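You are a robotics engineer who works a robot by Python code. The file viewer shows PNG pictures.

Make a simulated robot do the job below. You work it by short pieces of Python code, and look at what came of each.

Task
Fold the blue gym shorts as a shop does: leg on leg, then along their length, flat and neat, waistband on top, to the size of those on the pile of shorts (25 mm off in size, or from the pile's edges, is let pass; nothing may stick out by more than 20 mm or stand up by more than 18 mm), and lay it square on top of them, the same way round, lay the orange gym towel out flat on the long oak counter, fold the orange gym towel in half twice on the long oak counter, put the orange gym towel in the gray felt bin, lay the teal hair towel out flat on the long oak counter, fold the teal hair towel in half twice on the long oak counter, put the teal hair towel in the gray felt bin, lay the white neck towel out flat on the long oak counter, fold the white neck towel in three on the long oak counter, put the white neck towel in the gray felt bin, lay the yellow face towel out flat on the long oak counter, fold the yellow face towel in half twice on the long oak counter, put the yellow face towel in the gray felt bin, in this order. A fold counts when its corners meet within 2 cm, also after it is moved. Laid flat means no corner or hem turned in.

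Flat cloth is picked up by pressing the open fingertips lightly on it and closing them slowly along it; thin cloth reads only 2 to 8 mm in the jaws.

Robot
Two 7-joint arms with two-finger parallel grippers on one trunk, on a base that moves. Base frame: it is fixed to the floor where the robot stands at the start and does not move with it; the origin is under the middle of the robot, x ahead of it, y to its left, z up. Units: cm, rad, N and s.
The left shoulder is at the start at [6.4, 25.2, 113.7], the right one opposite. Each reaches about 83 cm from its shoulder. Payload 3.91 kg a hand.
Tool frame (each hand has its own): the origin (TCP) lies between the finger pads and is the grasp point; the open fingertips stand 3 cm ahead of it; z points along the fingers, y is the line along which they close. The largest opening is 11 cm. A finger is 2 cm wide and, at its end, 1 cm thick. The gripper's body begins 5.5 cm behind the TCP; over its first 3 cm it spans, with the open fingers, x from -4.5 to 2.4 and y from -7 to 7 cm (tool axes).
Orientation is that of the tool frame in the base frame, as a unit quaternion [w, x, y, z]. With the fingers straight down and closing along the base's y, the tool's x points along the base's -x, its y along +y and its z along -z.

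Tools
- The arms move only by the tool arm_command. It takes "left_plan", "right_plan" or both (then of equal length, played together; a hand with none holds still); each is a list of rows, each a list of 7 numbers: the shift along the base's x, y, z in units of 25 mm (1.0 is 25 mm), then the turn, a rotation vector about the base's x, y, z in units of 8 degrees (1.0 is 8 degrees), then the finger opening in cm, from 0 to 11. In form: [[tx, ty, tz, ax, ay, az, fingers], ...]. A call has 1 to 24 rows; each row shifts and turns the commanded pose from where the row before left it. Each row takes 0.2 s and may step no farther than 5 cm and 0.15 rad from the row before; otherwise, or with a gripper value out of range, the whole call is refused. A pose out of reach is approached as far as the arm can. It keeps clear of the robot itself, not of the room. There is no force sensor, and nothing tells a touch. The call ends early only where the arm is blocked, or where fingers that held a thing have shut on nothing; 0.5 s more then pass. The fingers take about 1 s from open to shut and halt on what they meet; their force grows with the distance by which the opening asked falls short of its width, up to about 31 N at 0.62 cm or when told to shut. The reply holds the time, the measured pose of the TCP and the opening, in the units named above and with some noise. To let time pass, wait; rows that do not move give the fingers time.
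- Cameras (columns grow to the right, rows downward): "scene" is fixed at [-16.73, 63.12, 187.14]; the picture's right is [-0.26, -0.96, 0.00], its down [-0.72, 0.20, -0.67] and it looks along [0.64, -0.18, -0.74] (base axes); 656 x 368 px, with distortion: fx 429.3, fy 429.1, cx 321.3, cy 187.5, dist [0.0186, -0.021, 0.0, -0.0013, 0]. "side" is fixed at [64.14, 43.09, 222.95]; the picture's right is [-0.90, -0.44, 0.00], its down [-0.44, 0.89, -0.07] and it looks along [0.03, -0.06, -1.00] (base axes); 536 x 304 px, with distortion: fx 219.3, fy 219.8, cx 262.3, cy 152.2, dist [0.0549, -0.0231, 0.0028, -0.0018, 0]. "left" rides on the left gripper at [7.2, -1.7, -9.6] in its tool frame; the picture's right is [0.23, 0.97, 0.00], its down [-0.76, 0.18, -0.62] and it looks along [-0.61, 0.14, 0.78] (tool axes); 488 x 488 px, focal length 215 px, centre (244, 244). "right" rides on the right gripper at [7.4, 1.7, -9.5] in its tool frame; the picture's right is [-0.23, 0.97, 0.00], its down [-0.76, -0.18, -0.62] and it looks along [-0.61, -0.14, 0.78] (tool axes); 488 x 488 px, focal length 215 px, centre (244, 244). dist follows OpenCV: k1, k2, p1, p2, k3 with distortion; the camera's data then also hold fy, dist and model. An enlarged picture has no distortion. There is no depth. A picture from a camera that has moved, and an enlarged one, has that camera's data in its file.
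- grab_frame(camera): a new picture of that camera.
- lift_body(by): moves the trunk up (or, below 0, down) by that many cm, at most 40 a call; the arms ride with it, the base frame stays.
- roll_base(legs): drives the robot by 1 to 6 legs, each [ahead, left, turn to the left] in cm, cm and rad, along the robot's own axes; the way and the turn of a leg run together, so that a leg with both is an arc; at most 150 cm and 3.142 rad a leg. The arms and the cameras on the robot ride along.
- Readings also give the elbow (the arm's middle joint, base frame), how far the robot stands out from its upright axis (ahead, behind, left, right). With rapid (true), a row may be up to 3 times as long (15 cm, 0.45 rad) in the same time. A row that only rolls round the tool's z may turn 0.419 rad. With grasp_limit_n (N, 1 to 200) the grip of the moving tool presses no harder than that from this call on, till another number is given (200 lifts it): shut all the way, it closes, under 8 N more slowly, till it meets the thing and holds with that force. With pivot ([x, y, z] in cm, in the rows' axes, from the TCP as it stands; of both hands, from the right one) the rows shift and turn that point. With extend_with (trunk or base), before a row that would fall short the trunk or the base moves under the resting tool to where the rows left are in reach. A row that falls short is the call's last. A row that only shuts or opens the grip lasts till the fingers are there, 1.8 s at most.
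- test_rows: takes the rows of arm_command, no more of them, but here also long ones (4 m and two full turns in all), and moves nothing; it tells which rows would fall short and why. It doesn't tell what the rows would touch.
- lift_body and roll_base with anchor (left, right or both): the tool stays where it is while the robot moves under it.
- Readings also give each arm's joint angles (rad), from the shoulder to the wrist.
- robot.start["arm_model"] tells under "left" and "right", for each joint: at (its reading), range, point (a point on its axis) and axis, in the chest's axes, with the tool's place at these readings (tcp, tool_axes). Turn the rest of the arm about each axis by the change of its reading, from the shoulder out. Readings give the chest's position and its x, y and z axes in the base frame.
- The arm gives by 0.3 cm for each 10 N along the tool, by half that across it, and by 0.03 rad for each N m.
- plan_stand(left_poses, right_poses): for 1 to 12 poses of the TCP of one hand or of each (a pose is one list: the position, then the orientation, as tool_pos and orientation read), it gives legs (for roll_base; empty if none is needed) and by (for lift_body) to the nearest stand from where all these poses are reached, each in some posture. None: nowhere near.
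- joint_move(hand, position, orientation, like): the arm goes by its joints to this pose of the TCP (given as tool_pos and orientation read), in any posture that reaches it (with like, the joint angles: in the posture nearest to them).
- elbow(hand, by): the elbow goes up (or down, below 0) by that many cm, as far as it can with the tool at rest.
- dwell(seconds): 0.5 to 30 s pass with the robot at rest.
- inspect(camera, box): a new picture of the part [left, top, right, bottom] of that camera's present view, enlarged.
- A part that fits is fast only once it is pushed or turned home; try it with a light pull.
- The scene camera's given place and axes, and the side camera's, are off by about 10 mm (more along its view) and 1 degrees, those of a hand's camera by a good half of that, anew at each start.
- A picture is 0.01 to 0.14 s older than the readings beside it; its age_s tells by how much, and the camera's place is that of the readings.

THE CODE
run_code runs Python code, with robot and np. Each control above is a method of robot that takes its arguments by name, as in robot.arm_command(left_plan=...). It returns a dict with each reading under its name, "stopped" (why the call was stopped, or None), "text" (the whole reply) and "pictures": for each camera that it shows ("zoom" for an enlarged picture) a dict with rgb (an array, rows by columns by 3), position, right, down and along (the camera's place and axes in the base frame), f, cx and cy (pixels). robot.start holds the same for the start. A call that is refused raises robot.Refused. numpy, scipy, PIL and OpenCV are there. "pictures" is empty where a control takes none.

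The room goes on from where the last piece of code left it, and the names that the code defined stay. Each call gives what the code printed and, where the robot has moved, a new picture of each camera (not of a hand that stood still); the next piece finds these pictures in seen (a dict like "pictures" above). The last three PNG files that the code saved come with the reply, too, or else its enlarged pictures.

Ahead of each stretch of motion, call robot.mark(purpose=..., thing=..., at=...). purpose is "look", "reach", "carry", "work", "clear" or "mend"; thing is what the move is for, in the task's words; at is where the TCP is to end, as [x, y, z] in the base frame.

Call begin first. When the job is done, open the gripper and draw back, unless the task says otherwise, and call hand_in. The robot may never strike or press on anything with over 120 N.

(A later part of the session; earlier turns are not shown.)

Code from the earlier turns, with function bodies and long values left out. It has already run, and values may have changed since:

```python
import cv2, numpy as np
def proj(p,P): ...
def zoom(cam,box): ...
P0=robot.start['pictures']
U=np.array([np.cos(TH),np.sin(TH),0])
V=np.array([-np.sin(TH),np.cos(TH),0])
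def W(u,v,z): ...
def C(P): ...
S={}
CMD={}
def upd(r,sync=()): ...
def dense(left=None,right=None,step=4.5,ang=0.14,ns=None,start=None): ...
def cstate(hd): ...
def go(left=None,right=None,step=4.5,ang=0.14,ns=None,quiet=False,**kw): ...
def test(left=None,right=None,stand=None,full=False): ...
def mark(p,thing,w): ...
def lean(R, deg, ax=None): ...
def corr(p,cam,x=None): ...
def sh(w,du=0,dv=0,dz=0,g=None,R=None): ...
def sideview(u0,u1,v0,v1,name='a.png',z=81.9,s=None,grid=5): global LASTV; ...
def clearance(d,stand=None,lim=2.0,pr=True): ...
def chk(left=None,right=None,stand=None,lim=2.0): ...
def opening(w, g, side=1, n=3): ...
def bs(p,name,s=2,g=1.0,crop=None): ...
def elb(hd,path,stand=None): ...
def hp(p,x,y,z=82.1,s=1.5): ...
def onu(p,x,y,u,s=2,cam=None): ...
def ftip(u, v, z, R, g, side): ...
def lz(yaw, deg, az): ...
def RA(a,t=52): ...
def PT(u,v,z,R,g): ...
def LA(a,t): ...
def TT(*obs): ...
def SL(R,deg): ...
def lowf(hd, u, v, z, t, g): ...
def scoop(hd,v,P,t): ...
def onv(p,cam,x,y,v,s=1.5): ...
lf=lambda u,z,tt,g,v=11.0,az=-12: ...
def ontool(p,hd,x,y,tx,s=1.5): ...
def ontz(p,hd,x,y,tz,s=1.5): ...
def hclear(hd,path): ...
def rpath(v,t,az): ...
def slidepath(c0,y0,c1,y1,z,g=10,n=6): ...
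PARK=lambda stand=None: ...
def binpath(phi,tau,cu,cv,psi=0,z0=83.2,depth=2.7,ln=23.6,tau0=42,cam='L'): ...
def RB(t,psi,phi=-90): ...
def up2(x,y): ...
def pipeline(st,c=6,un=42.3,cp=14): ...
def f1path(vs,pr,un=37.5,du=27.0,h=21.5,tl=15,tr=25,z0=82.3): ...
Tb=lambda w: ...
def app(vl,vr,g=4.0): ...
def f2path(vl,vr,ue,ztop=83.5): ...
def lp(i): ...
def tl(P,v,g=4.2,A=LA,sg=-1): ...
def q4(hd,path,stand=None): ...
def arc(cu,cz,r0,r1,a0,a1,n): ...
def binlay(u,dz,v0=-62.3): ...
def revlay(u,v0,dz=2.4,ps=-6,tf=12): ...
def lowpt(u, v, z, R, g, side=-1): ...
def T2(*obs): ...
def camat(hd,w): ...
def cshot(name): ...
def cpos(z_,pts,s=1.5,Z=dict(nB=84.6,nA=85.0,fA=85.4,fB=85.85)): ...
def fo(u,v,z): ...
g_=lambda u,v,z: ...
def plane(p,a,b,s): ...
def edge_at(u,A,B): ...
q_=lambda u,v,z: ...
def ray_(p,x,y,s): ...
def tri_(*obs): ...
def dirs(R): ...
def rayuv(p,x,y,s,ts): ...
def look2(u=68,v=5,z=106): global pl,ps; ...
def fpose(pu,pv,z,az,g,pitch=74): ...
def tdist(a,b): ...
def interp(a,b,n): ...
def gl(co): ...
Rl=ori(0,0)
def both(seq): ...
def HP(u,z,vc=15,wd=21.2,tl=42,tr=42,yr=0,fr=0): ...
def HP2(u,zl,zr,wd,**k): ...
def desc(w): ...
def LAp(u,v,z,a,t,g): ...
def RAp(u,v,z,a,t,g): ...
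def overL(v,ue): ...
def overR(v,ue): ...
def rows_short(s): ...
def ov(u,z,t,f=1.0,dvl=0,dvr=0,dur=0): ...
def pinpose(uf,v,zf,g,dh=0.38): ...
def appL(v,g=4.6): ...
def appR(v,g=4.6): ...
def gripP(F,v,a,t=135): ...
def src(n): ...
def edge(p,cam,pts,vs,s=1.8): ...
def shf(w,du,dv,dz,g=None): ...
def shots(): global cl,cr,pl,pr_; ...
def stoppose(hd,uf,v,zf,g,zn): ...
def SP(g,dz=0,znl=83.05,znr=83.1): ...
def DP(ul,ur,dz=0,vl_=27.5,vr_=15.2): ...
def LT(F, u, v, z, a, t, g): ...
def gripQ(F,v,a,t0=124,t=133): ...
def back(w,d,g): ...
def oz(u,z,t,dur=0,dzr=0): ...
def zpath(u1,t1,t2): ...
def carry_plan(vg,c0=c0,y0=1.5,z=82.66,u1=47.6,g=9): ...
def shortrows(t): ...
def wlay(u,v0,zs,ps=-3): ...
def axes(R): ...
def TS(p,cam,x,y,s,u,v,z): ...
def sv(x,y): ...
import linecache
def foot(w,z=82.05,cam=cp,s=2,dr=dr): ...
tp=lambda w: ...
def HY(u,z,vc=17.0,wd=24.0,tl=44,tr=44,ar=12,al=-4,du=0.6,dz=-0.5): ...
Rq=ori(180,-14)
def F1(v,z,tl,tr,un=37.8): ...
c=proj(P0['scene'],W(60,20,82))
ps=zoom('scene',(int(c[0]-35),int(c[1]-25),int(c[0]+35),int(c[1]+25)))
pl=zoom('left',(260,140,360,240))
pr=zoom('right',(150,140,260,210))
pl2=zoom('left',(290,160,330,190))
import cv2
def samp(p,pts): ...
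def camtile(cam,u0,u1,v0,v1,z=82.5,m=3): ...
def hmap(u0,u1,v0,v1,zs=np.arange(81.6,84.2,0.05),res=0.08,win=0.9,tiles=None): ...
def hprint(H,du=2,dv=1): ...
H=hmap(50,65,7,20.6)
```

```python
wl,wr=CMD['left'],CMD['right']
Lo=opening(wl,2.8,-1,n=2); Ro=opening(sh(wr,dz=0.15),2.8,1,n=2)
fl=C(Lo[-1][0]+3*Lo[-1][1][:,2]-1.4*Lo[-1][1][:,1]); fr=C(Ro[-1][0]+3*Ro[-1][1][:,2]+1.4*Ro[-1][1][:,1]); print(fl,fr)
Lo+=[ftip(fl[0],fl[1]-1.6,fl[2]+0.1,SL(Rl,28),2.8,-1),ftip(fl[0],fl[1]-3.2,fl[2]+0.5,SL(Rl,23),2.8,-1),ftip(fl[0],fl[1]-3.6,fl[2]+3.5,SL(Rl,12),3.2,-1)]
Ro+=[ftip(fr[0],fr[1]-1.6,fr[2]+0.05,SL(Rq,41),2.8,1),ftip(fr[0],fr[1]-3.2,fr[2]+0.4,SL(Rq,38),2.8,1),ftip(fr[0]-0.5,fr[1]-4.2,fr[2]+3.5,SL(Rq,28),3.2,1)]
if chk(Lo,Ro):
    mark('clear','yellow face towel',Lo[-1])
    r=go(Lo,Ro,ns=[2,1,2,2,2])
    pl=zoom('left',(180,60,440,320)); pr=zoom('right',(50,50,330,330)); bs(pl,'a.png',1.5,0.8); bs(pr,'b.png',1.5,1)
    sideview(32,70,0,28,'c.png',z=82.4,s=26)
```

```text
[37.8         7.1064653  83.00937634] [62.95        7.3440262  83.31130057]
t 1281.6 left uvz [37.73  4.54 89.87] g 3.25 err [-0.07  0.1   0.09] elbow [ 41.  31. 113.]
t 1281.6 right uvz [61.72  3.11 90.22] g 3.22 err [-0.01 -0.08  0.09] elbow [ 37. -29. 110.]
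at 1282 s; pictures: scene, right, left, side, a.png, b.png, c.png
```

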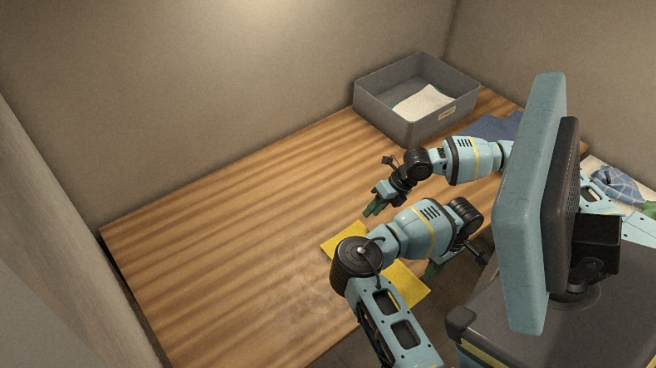

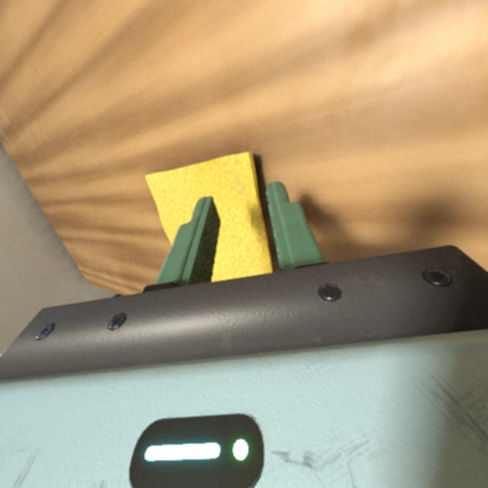

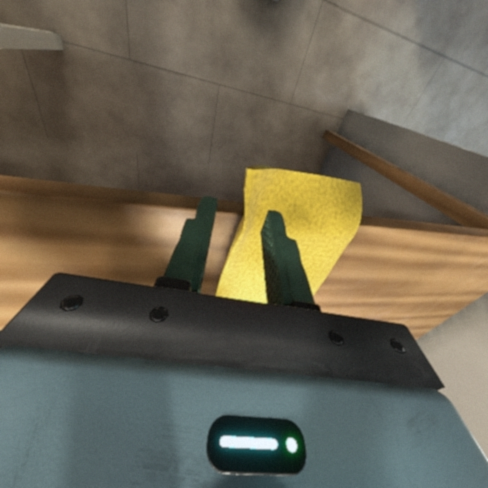

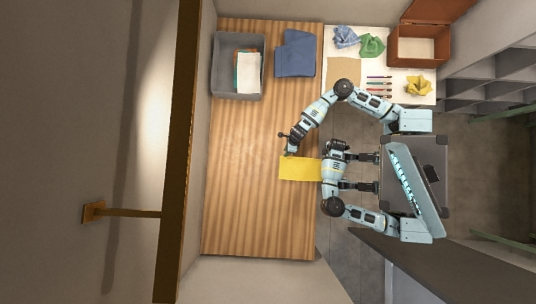

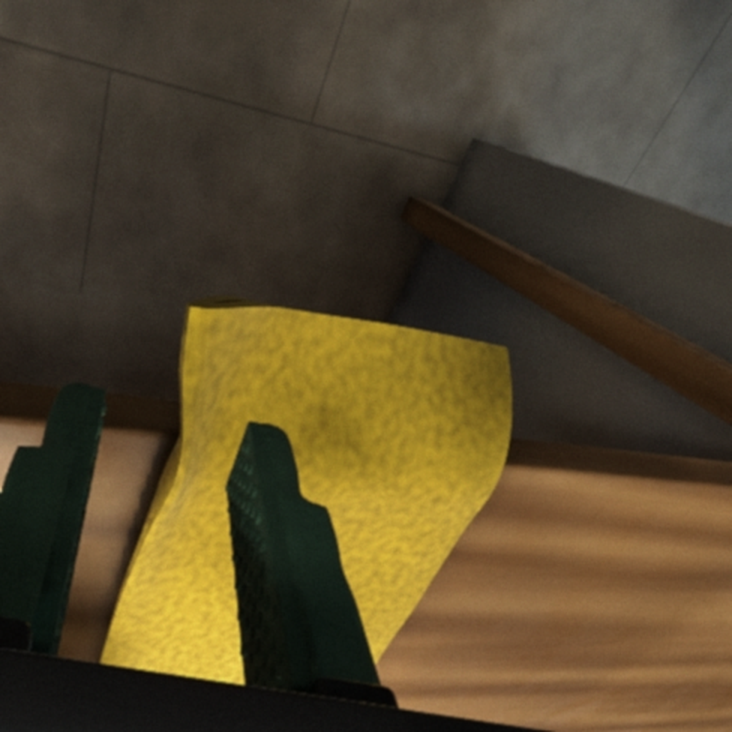

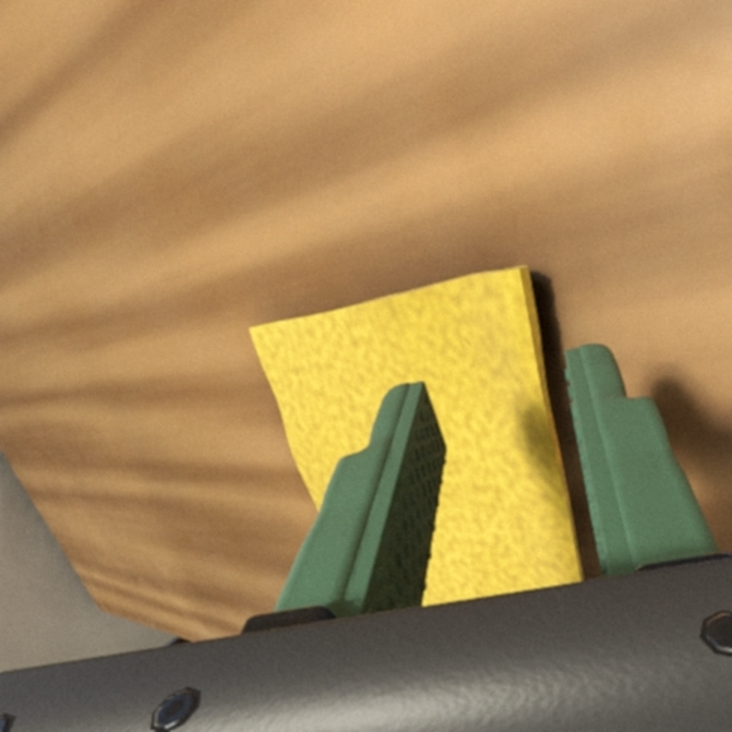

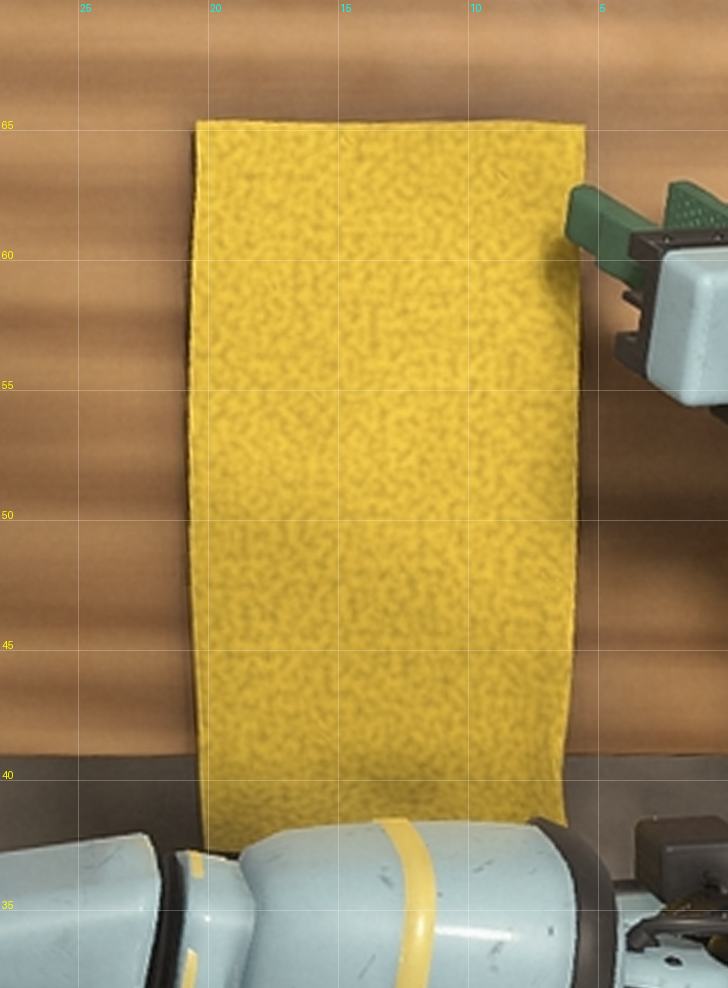

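```python
idx=[]
for i in range(440,566):
    s=''.join(linecache.getlines('code%d'%i))
    if any(k in s for k in ['gripQ(','appL(','lift_body','ov(','oz(']): idx.append(i)
print(idx)
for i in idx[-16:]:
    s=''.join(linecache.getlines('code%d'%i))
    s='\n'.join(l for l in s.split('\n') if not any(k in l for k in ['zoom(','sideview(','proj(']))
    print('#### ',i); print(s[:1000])
```

```text
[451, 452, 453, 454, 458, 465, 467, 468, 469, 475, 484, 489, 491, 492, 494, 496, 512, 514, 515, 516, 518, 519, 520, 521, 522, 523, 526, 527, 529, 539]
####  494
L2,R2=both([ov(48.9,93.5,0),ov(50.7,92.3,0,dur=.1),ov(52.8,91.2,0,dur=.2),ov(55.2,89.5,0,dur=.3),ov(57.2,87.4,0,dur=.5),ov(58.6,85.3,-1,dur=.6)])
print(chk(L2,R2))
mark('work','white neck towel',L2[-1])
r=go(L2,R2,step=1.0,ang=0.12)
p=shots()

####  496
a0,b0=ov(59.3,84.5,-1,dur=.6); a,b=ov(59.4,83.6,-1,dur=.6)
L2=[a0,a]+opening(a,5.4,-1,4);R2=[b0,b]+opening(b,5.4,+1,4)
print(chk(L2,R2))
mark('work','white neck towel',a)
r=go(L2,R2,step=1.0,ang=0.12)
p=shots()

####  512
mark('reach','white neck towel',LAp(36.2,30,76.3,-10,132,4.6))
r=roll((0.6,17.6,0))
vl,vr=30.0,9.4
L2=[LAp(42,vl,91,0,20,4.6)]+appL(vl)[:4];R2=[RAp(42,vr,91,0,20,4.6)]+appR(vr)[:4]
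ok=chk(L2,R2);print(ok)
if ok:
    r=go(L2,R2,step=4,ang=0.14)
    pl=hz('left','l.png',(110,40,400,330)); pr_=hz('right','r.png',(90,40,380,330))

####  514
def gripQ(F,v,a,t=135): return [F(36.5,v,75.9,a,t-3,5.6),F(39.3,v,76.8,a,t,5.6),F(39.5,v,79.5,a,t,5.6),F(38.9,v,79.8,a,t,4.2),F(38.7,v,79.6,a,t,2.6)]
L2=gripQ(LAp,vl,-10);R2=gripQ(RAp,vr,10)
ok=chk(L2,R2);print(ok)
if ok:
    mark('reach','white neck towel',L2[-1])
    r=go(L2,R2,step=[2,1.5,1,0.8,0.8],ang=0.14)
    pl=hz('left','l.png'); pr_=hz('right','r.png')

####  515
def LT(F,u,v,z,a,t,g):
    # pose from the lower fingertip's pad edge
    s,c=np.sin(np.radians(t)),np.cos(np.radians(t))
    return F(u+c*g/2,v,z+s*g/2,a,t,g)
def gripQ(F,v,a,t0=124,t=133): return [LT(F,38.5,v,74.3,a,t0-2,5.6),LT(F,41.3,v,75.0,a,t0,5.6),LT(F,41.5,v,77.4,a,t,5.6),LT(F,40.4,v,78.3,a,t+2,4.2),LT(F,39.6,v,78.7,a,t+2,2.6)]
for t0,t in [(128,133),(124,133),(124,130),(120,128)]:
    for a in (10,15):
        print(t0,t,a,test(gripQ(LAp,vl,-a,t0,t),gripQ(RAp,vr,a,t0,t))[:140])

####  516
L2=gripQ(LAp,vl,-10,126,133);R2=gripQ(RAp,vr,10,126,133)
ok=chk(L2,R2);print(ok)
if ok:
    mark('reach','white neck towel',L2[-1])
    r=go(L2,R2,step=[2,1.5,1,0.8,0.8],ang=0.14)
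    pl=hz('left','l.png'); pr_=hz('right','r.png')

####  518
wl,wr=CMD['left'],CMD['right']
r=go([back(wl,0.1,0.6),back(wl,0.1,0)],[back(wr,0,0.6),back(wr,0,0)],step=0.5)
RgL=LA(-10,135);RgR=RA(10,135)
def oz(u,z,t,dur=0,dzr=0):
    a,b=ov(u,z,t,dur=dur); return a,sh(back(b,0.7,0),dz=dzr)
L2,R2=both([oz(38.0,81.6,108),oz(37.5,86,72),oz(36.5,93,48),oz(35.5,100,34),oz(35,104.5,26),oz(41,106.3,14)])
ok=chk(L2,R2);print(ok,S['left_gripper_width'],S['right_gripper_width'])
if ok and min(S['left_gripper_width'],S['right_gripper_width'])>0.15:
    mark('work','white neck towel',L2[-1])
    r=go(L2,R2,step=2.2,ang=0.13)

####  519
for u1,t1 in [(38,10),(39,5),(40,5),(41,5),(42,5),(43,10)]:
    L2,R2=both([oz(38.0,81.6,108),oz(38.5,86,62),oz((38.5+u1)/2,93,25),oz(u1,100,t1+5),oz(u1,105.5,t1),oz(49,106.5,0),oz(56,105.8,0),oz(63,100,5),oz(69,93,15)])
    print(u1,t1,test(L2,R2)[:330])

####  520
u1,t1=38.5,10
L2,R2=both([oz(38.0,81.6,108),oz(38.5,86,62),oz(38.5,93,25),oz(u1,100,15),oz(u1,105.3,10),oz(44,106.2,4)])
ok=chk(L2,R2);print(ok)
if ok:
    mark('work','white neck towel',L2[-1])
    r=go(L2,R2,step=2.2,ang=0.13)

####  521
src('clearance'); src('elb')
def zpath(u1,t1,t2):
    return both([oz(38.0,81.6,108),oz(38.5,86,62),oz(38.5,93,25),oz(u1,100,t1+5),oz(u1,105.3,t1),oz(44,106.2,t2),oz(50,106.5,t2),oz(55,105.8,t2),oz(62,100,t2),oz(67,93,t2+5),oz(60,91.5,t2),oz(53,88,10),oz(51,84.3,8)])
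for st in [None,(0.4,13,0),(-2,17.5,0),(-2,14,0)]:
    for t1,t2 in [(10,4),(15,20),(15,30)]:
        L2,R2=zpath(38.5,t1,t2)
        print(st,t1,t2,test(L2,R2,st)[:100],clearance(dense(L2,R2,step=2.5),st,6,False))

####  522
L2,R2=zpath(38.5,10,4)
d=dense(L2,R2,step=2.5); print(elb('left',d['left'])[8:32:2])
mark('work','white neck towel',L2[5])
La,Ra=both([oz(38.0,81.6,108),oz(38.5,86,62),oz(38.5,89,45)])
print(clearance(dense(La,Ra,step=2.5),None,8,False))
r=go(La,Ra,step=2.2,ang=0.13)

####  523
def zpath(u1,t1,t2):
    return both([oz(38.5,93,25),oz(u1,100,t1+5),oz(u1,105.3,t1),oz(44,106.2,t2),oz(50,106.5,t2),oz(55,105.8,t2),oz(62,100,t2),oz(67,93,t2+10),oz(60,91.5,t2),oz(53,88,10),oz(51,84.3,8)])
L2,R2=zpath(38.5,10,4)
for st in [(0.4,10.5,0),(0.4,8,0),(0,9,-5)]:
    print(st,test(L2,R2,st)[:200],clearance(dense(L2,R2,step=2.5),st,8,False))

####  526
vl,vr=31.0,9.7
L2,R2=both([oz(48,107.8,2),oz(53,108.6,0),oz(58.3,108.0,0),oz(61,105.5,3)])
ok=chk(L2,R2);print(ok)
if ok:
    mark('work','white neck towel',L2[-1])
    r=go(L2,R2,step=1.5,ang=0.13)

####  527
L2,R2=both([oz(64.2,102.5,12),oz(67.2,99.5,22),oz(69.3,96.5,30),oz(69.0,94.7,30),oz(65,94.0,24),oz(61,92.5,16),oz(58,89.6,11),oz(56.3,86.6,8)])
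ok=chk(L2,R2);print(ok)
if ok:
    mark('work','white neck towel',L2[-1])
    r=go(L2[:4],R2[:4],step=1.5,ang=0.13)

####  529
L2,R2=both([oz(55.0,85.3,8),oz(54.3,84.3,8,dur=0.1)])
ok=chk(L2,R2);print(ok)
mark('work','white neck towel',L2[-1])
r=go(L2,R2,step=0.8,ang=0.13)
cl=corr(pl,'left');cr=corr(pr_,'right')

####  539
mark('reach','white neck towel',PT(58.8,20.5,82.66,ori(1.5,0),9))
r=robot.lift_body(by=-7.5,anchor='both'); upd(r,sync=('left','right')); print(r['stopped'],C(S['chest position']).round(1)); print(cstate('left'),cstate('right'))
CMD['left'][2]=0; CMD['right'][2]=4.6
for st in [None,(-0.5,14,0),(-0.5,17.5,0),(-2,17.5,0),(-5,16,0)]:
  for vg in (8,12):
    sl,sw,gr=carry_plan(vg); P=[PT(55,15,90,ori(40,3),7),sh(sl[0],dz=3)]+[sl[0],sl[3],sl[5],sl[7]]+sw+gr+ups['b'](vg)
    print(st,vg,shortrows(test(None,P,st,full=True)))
at 1282 s; pictures: none, as the robot has not moved
```

```python
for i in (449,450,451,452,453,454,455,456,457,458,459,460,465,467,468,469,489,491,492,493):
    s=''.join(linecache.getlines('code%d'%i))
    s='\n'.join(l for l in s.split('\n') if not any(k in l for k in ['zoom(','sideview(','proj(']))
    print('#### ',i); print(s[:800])
print(C(S['chest position']),S['trunk travel left (down, up)'])
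```

```text
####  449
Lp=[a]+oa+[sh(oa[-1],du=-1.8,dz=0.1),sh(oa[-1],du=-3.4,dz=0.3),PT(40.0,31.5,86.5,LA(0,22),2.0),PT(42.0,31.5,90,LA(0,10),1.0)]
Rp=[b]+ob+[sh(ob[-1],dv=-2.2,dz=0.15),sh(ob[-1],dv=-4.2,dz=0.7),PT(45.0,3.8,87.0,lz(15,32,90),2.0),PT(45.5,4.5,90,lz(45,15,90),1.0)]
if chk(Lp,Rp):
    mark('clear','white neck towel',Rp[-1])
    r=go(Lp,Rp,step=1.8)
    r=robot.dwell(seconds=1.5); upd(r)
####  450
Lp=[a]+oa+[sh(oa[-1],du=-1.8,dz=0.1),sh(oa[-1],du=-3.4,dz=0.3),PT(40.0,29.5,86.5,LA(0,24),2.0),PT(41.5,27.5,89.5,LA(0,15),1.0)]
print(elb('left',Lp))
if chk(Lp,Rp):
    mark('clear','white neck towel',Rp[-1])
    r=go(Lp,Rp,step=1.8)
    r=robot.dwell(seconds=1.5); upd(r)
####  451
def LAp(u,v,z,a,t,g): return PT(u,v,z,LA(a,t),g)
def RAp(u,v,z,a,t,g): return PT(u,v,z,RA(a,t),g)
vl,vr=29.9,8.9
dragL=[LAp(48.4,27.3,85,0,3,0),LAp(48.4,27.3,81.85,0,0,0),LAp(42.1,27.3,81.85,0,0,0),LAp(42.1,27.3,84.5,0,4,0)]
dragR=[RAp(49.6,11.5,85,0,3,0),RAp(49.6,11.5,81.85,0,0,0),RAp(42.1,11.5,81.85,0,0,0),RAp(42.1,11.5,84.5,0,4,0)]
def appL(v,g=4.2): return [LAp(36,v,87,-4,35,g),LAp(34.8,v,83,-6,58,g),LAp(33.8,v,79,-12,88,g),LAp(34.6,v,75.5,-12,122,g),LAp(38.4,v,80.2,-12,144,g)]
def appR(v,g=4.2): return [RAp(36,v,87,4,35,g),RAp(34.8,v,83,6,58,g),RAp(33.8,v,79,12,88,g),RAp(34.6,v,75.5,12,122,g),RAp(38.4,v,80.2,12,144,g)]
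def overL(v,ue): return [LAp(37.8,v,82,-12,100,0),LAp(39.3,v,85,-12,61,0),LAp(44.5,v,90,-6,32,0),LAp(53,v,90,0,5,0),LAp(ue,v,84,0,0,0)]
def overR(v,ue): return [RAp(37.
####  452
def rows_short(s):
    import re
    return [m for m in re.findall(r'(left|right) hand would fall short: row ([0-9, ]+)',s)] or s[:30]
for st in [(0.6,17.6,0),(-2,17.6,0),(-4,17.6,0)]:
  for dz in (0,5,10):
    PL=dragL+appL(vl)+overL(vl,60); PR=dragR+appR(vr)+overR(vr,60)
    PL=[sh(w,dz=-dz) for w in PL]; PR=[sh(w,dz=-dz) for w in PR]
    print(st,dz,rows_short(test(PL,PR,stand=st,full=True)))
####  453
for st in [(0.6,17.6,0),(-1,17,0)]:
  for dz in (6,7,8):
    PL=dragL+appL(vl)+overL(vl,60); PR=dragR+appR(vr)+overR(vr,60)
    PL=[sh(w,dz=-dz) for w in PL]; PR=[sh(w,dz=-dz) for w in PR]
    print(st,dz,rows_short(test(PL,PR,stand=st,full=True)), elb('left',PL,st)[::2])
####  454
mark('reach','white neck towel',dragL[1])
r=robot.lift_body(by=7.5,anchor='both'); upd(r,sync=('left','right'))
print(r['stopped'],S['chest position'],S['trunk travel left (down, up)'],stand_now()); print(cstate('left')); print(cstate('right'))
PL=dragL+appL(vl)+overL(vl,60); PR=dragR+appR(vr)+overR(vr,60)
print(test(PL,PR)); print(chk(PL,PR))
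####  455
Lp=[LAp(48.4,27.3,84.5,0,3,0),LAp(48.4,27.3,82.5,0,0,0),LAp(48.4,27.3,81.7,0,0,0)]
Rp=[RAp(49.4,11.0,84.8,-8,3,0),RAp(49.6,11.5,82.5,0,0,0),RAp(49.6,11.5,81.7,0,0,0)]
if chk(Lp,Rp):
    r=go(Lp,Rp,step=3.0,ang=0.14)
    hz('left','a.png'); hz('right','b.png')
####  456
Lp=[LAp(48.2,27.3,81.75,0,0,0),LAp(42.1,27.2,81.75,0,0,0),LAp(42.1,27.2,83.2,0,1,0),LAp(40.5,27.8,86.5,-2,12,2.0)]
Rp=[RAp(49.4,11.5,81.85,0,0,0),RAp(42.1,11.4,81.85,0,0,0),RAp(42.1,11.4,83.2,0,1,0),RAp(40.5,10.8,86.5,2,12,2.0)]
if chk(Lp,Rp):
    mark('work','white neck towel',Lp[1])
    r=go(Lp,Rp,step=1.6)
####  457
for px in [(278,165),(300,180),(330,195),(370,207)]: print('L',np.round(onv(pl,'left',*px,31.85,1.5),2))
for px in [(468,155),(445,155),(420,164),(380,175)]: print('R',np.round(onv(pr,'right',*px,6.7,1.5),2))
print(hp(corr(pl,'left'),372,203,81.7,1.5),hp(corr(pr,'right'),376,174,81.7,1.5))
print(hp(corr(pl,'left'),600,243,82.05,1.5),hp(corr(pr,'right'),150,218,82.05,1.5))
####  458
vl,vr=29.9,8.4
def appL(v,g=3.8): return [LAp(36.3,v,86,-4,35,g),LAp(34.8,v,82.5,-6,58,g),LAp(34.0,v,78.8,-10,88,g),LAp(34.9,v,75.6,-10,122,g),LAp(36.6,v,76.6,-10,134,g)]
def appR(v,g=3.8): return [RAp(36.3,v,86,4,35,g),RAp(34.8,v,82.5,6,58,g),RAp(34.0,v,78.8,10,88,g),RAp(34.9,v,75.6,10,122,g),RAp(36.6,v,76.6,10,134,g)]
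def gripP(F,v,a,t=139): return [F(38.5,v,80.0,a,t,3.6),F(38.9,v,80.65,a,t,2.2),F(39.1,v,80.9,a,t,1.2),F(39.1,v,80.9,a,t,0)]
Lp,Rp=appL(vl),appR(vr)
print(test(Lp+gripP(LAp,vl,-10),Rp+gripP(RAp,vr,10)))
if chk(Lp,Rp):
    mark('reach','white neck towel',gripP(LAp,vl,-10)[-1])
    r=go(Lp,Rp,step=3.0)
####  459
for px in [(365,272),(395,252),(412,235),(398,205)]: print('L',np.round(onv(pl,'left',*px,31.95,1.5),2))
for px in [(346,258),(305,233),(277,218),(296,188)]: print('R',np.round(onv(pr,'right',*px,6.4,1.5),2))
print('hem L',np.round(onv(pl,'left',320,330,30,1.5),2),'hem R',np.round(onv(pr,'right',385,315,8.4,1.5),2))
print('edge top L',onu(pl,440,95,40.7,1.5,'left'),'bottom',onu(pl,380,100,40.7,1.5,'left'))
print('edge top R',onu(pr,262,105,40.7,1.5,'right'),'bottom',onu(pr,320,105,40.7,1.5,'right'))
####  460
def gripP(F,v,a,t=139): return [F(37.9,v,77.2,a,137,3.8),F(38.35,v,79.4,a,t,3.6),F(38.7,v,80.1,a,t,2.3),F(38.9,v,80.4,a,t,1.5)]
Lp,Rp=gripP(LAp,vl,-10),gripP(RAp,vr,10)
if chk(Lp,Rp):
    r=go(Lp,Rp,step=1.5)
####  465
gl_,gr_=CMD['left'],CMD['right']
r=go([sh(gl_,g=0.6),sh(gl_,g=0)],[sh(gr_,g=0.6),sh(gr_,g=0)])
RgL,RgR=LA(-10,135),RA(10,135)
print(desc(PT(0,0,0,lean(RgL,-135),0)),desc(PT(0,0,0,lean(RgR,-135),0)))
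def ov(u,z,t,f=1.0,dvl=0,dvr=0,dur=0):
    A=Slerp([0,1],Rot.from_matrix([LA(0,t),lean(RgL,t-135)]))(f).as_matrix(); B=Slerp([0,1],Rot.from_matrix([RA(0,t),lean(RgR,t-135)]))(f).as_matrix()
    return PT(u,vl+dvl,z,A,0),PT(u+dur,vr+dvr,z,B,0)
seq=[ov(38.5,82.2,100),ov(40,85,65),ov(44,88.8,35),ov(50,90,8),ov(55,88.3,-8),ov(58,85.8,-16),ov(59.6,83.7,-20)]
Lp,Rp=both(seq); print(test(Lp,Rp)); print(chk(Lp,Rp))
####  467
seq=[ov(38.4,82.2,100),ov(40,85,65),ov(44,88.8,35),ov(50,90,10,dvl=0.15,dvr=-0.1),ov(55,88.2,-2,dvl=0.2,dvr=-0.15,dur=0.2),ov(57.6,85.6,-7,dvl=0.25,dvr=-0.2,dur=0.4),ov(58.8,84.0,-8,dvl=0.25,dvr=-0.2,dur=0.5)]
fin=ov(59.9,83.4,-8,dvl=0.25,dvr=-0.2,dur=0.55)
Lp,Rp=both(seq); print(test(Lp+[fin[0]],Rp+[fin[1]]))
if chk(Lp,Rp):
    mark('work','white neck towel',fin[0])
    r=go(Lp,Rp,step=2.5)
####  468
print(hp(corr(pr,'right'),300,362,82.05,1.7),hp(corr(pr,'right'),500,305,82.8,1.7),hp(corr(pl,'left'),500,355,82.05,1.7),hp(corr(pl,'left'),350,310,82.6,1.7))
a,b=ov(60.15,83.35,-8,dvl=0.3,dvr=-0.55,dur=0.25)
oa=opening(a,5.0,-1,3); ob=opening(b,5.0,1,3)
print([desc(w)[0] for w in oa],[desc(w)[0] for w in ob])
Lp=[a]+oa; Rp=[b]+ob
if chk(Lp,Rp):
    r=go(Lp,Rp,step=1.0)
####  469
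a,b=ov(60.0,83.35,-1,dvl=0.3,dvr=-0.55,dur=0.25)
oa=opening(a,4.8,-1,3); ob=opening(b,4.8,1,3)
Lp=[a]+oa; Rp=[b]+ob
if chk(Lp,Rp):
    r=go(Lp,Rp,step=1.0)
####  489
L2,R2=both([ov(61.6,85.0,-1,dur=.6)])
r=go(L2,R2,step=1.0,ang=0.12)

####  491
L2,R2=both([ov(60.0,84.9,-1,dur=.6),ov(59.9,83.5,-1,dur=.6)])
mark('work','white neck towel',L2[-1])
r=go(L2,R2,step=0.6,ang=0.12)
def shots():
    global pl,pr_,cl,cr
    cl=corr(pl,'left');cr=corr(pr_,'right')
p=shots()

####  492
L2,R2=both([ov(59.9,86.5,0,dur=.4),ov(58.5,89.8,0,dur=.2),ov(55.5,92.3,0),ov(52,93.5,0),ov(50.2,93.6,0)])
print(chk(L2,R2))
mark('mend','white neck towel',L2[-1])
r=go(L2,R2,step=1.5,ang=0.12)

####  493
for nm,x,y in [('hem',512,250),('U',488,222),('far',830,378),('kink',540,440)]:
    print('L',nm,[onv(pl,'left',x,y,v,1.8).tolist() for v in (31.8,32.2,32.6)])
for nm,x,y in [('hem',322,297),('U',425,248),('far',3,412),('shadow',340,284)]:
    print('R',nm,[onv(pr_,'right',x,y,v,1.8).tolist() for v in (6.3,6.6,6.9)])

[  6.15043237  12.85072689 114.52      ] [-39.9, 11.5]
at 1282 s; pictures: none, as the robot has not moved
```

```python
c=proj(P0['scene'],W(38,14,81))
ps=zoom('scene',(int(c[0]-40),int(c[1]-30),int(c[0]+40),int(c[1]+30))); bs(ps,'a.png',1.5,0.9)
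pl=zoom('left',(225,140,385,260)); bs(pl,'b.png',2,0.8)
```

```text
at 1282 s; pictures: a.png, b.png
```

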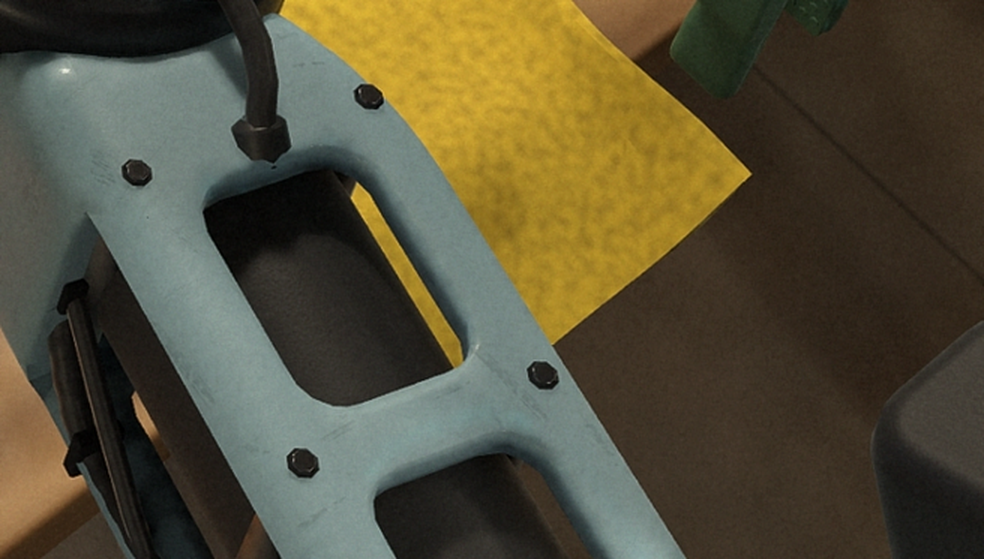

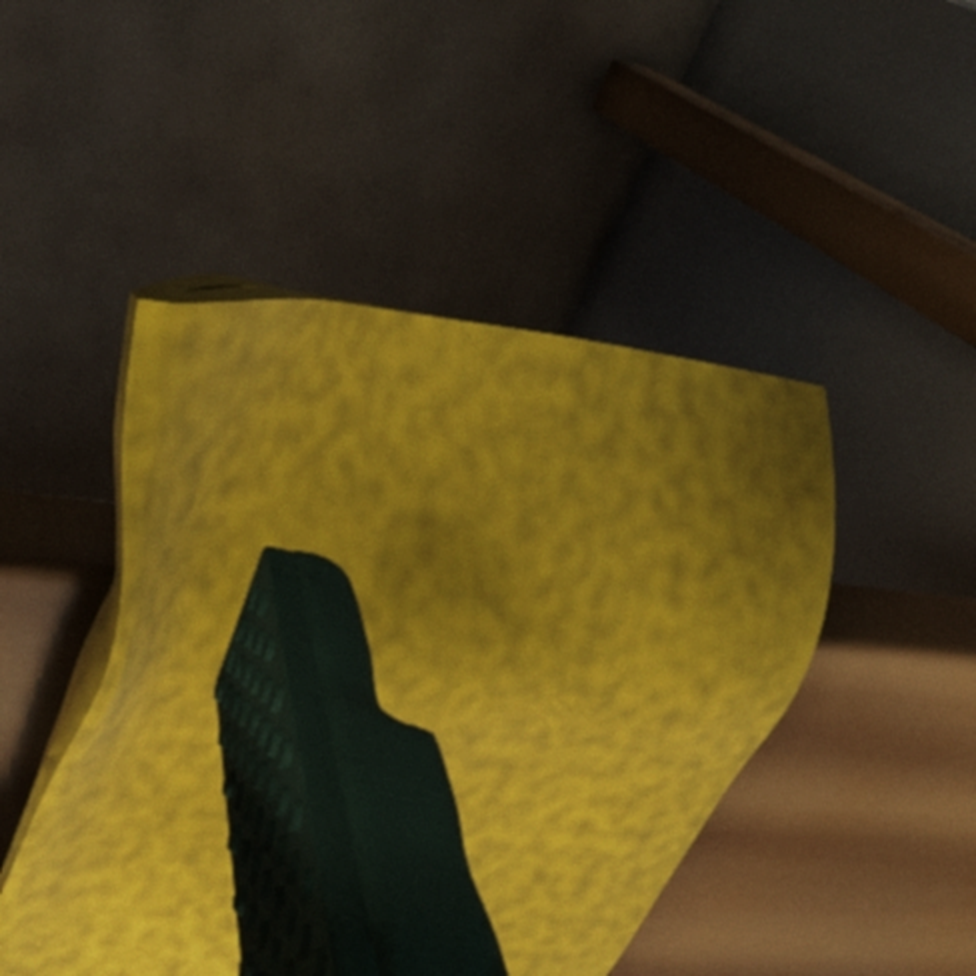

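```python
print('crease corner',TT((pl,'left',135,298,2),(ps,'scene',751,174,1.5)))
for v in (19.7,20.1): print('U corner',onv(pl,'left',825,387,v,2),'bend',onv(pl,'left',800,690,20.3,2))
def HF(u,z,t,vl,vr,a,tg,g=0,du=0):
    # hands gripped at lean tg with splay a, now turned about the v axis to lean t
    return PT(u,vl,z,lean(LA(-a,tg),t-tg),g),PT(u+du,vr,z,lean(RA(a,tg),t-tg),g)
def f2seq(vl,vr,a,tg):
    return [HF(37,89,30,vl,vr,a,tg,4.4),HF(34.3,84,62,vl,vr,a,tg,4.4),HF(33.8,80.3,tg-8,vl,vr,a,tg,4.4),HF(38.3,81.3,tg,vl,vr,a,tg,4.4),HF(39.5,84.5,75,vl,vr,a,tg),HF(44,89,40,vl,vr,a,tg),HF(52,91,10,vl,vr,a,tg),HF(58,88,0,vl,vr,a,tg),HF(62.3,84,-2,vl,vr,a,tg)]
for dz in (0,7.5):
  for a,tg in [(10,110),(15,110),(20,110),(15,122)]:
    Lp,Rp=both(f2seq(18.5,7.7,a,tg)); Lp=[sh(w,dz=-dz) for w in Lp]; Rp=[sh(w,dz=-dz) for w in Rp]
    print(dz,a,tg,test(Lp,Rp)[:330])
```

```text
crease corner (array([35.8,  5.8, 82.9]), 0.25)
U corner [36.7 19.7 80. ] bend [41.4 20.3 82.7]
U corner [36.8 20.1 79.6] bend [41.4 20.3 82.7]
0 10 110 left hand would fall short: row 1, 2, 3, 4 (row 1: joint 4 at its end (1 is at the shoulder); short by 0.8 cm and 0.07 rad; another posture of the arm reaches the last po | right hand would fall short: row 1, 2, 3, 4 (row 1: joint 4 at its end (1 is at the shoulder); short by 0.9 cm and 0.035 rad; another posture of the arm reac
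0 15 110 left hand would fall short: row 1, 2, 3, 4, 5 (row 1: joint 4 at its end (1 is at the shoulder); short by 1.5 cm and 0.14 rad; another posture of the arm reaches the last | right hand would fall short: row 1, 2, 3, 4, 5 (row 1: joint 4 at its end (1 is at the shoulder); short by 2.3 cm and 0.122 rad; another posture of the arm r
0 20 110 left hand would fall short: row 1, 2, 3, 4, 5 (row 1: joint 4 at its end (1 is at the shoulder); short by 2.2 cm and 0.227 rad; another posture of the arm reaches the las | right hand would fall short: row 1, 2, 3, 4, 5, 6 (row 1: joint 4 at its end (1 is at the shoulder); short by 3.0 cm and 0.157 rad; another posture of the ar
0 15 122 left hand would fall short: row 1, 2, 3, 4, 5 (row 1: joint 4 at its end (1 is at the shoulder); short by 1.3 cm and 0.122 rad; another posture of the arm reaches the las | right hand would fall short: row 1, 2, 3, 4, 5 (row 1: joint 4 at its end (1 is at the shoulder); short by 2.1 cm and 0.105 rad; another posture of the arm r
7.5 10 110 every row is in reach
7.5 15 110 every row is in reach
7.5 20 110 every row is in reach
7.5 15 122 every row is in reach
at 1282 s; pictures: scene, side
```

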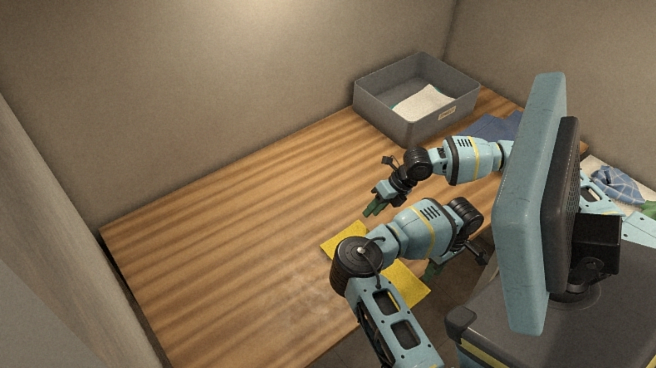

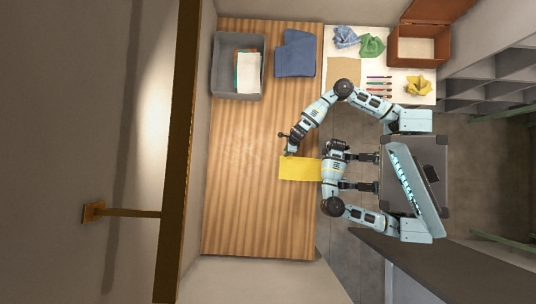

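```python
mark('reach','yellow face towel',PT(38.3,18.5,81,LA(-12,118),4))
r=robot.lift_body(by=7.5); upd(r,sync=('left','right')); print(r['stopped'],C(S['chest position']).round(1)); print(cstate('left'));print(cstate('right'))
vl,vr=18.3,7.7
Lp=[PT(38,15,92.5,lz(-45,15,0),4),LAp(36.5,vl,89,-8,32,5.4),LAp(33.8,vl,84,-12,62,6),LAp(33.0,vl,80,-12,92,6),LAp(33.6,vl,78.2,-12,114,6)]
Rp=[PT(52,1,93,lz(145,15,5),4),PT(41,4,90,lz(108,28,5),4.4),RAp(34.6,vr-0.5,86,12,55,4.6),RAp(33.2,vr,83.2,12,80,4.6),RAp(33.4,vr,81.8,12,98,4.6)]
print(test(Lp,Rp)); ok=chk(Lp,Rp); print(ok, elb('left',Lp), elb('right',Rp))
if ok:
    r=go(Lp,Rp,step=4,ang=0.14)
    pl=zoom('left',(110,40,400,330)); pr=zoom('right',(90,40,380,330)); bs(pl,'a.png',1.6,0.8); bs(pr,'b.png',1.6,0.9)
    sideview(28,70,0,28,'c.png',z=82.4,s=24)
```

```text
None [  3.1  12.8 122.6]
left uvz [37.8   4.5  97.22] g 3.25 err [0. 0. 0.] elbow [ 36.  31. 112.]
right uvz [61.76  3.16 97.51] g 3.22 err [0. 0. 0.] elbow [ 33. -25. 110.]
every row is in reach
True [[36.0, 46.0, 113.0], [36.0, 48.0, 114.0], [23.0, 52.0, 97.0], [16.0, 50.0, 93.0], [13.0, 45.0, 90.0]] [[33.0, -27.0, 111.0], [31.0, -28.0, 107.0], [24.0, -27.0, 98.0], [18.0, -26.0, 94.0], [15.0, -24.0, 92.0]]
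t 1288.3 left uvz [30.83 18.9  77.13] g 5.86 err [-0.09  0.03  0.15] elbow [21. 41. 93.]
t 1288.3 right uvz [30.5   7.04 81.66] g 4.51 err [ 0.01 -0.04  0.28] elbow [ 17. -24.  93.]
at 1288 s; pictures: scene, right, left, side, a.png, b.png, c.png
```

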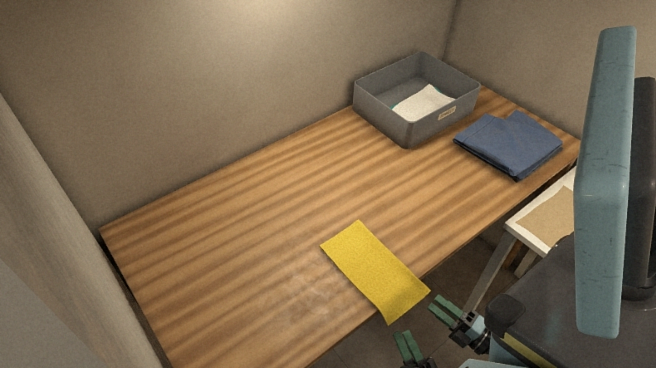

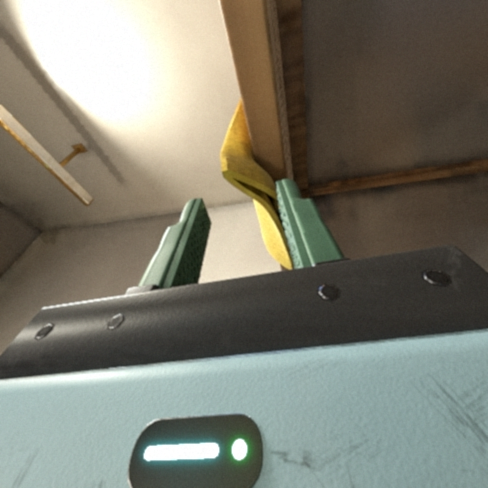

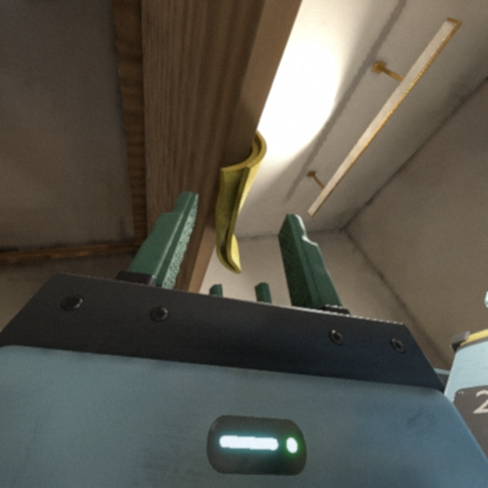

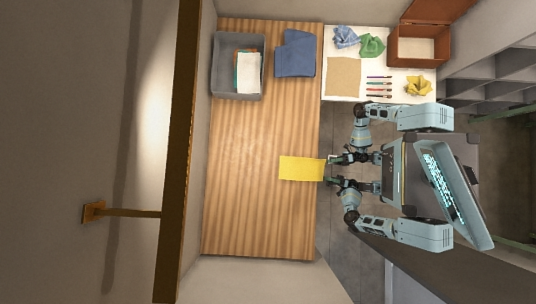

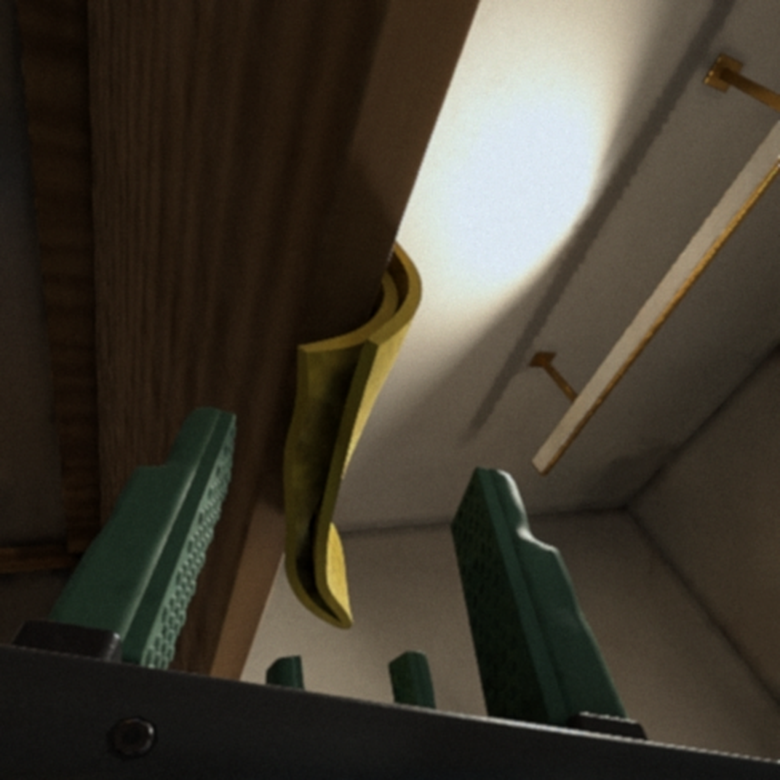

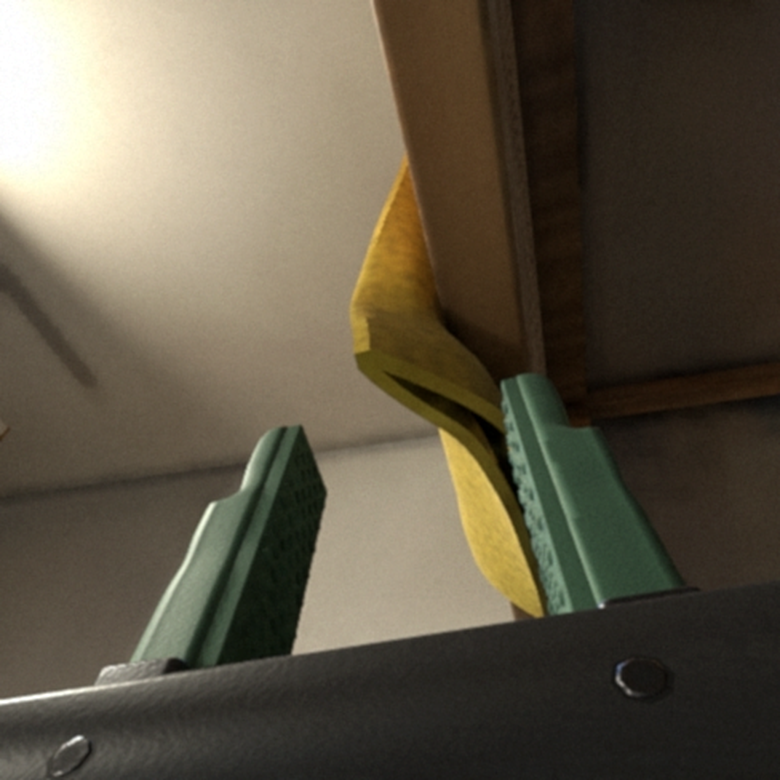

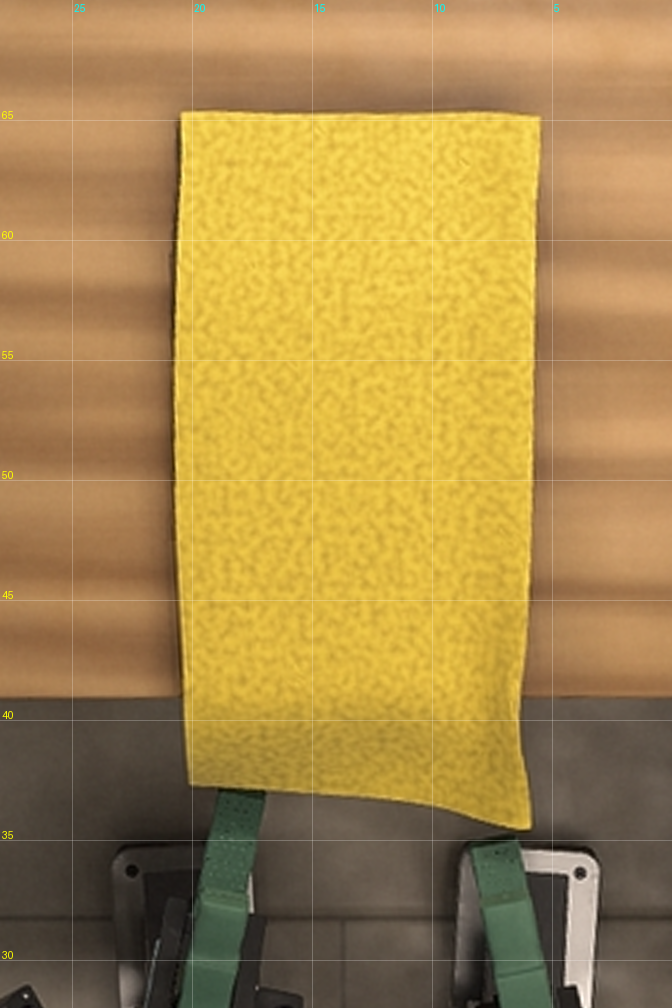

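```python
print('U',TS(pl,'left',376,343,1.6,*sv(189,784)),'crease',TS(pr,'right',360,360,1.6,*sv(530,829)))
print('U via R', 'L',[onv(pl,'left',302,346,v,1.6).tolist() for v in (19.4,19.8,20.2)])
for n,x,y,vs in [('Lmid',290,480,(15,17)),('Umid',345,430,(17,18)),('Lbend',385,290,(19.8,)),('Ubend',415,295,(20.2,))]:
    print(n,[onv(pl,'left',x,y,v,1.6).tolist() for v in vs])
for n,x,y,vs in [('L',440,378,(7.5,8.5)),('U',438,425,(7.5,8.5)),('L2',495,410,(9,10)),('U2',490,470,(10,11))]:
    print('R',n,[onv(pr,'right',x,y,v,1.6).tolist() for v in vs])
print('edge top L',onu(pl,430,130,40.7,1.6,'left'),'bottom',onu(pl,355,130,40.7,1.6,'left'))
print('edge top R',onu(pr,395,110,40.7,1.6,'right'),'bottom',onu(pr,492,110,40.7,1.6,'right'))
```

```text
U (array([36.43, 20.21, 79.23]), 0.05) crease (array([35.59,  6.08, 83.14]), 0.14)
U via R L [[37.2, 19.4, 77.6], [36.6, 19.8, 77.3], [36.0, 20.2, 77.0]]
Lmid [[36.4, 15.0, 78.0], [34.6, 17.0, 77.0]]
Umid [[36.6, 17.0, 79.4], [35.4, 18.0, 78.7]]
Lbend [[39.9, 19.8, 81.1]]
Ubend [[39.1, 20.2, 81.7]]
R L [[36.1, 7.5, 81.5], [37.6, 8.5, 81.8]]
R U [[34.2, 7.5, 81.4], [35.5, 8.5, 81.7]]
R L2 [[36.4, 9.0, 80.2], [37.6, 10.0, 80.4]]
R U2 [[35.0, 10.0, 80.5], [36.1, 11.0, 80.7]]
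edge top L [40.7 24.  81.2] bottom [40.7 23.5 79.1]
edge top R [40.7  2.7 81.8] bottom [40.7  3.3 79.4]
at 1288 s; pictures: none, as the robot has not moved
```

```python
vl,vr=18.0,7.6
Lp=[LAp(35.6,vl+0.2,77.6,-12,126,5.0),LAp(37.3,vl,78.8,-12,130,4.4),LAp(38.1,vl,79.8,-12,130,3.4),LAp(38.6,vl,80.4,-12,130,2.2)]
Rp=[RAp(34.8,vr-0.3,81.7,12,98,4.4),RAp(36.4,vr-0.1,81.8,12,98,4.2),RAp(37.5,vr,81.95,12,98,3.4),RAp(38.1,vr,82.05,12,98,2.4)]
if chk(Lp,Rp):
    r=go(Lp,Rp,step=1.5,ang=0.14)
    pl2=zoom('left',(150,100,350,300)); pr2=zoom('right',(140,90,340,290)); bs(pl2,'a.png',1.6,0.7); bs(pr2,'b.png',1.6,0.8)
    sideview(31,46,2,24,'c.png',z=81,s=44,grid=1)
```

```text
t 1290.1 left uvz [36.33 18.52 78.63] g 2.16 err [-0.03  0.04  0.16] elbow [19. 39. 92.]
t 1290.1 right uvz [35.21  6.87 81.9 ] g 2.41 err [ 0.02 -0.11  0.27] elbow [ 19. -24.  94.]
at 1290 s; pictures: scene, right, left, side, a.png, b.png, c.png
```

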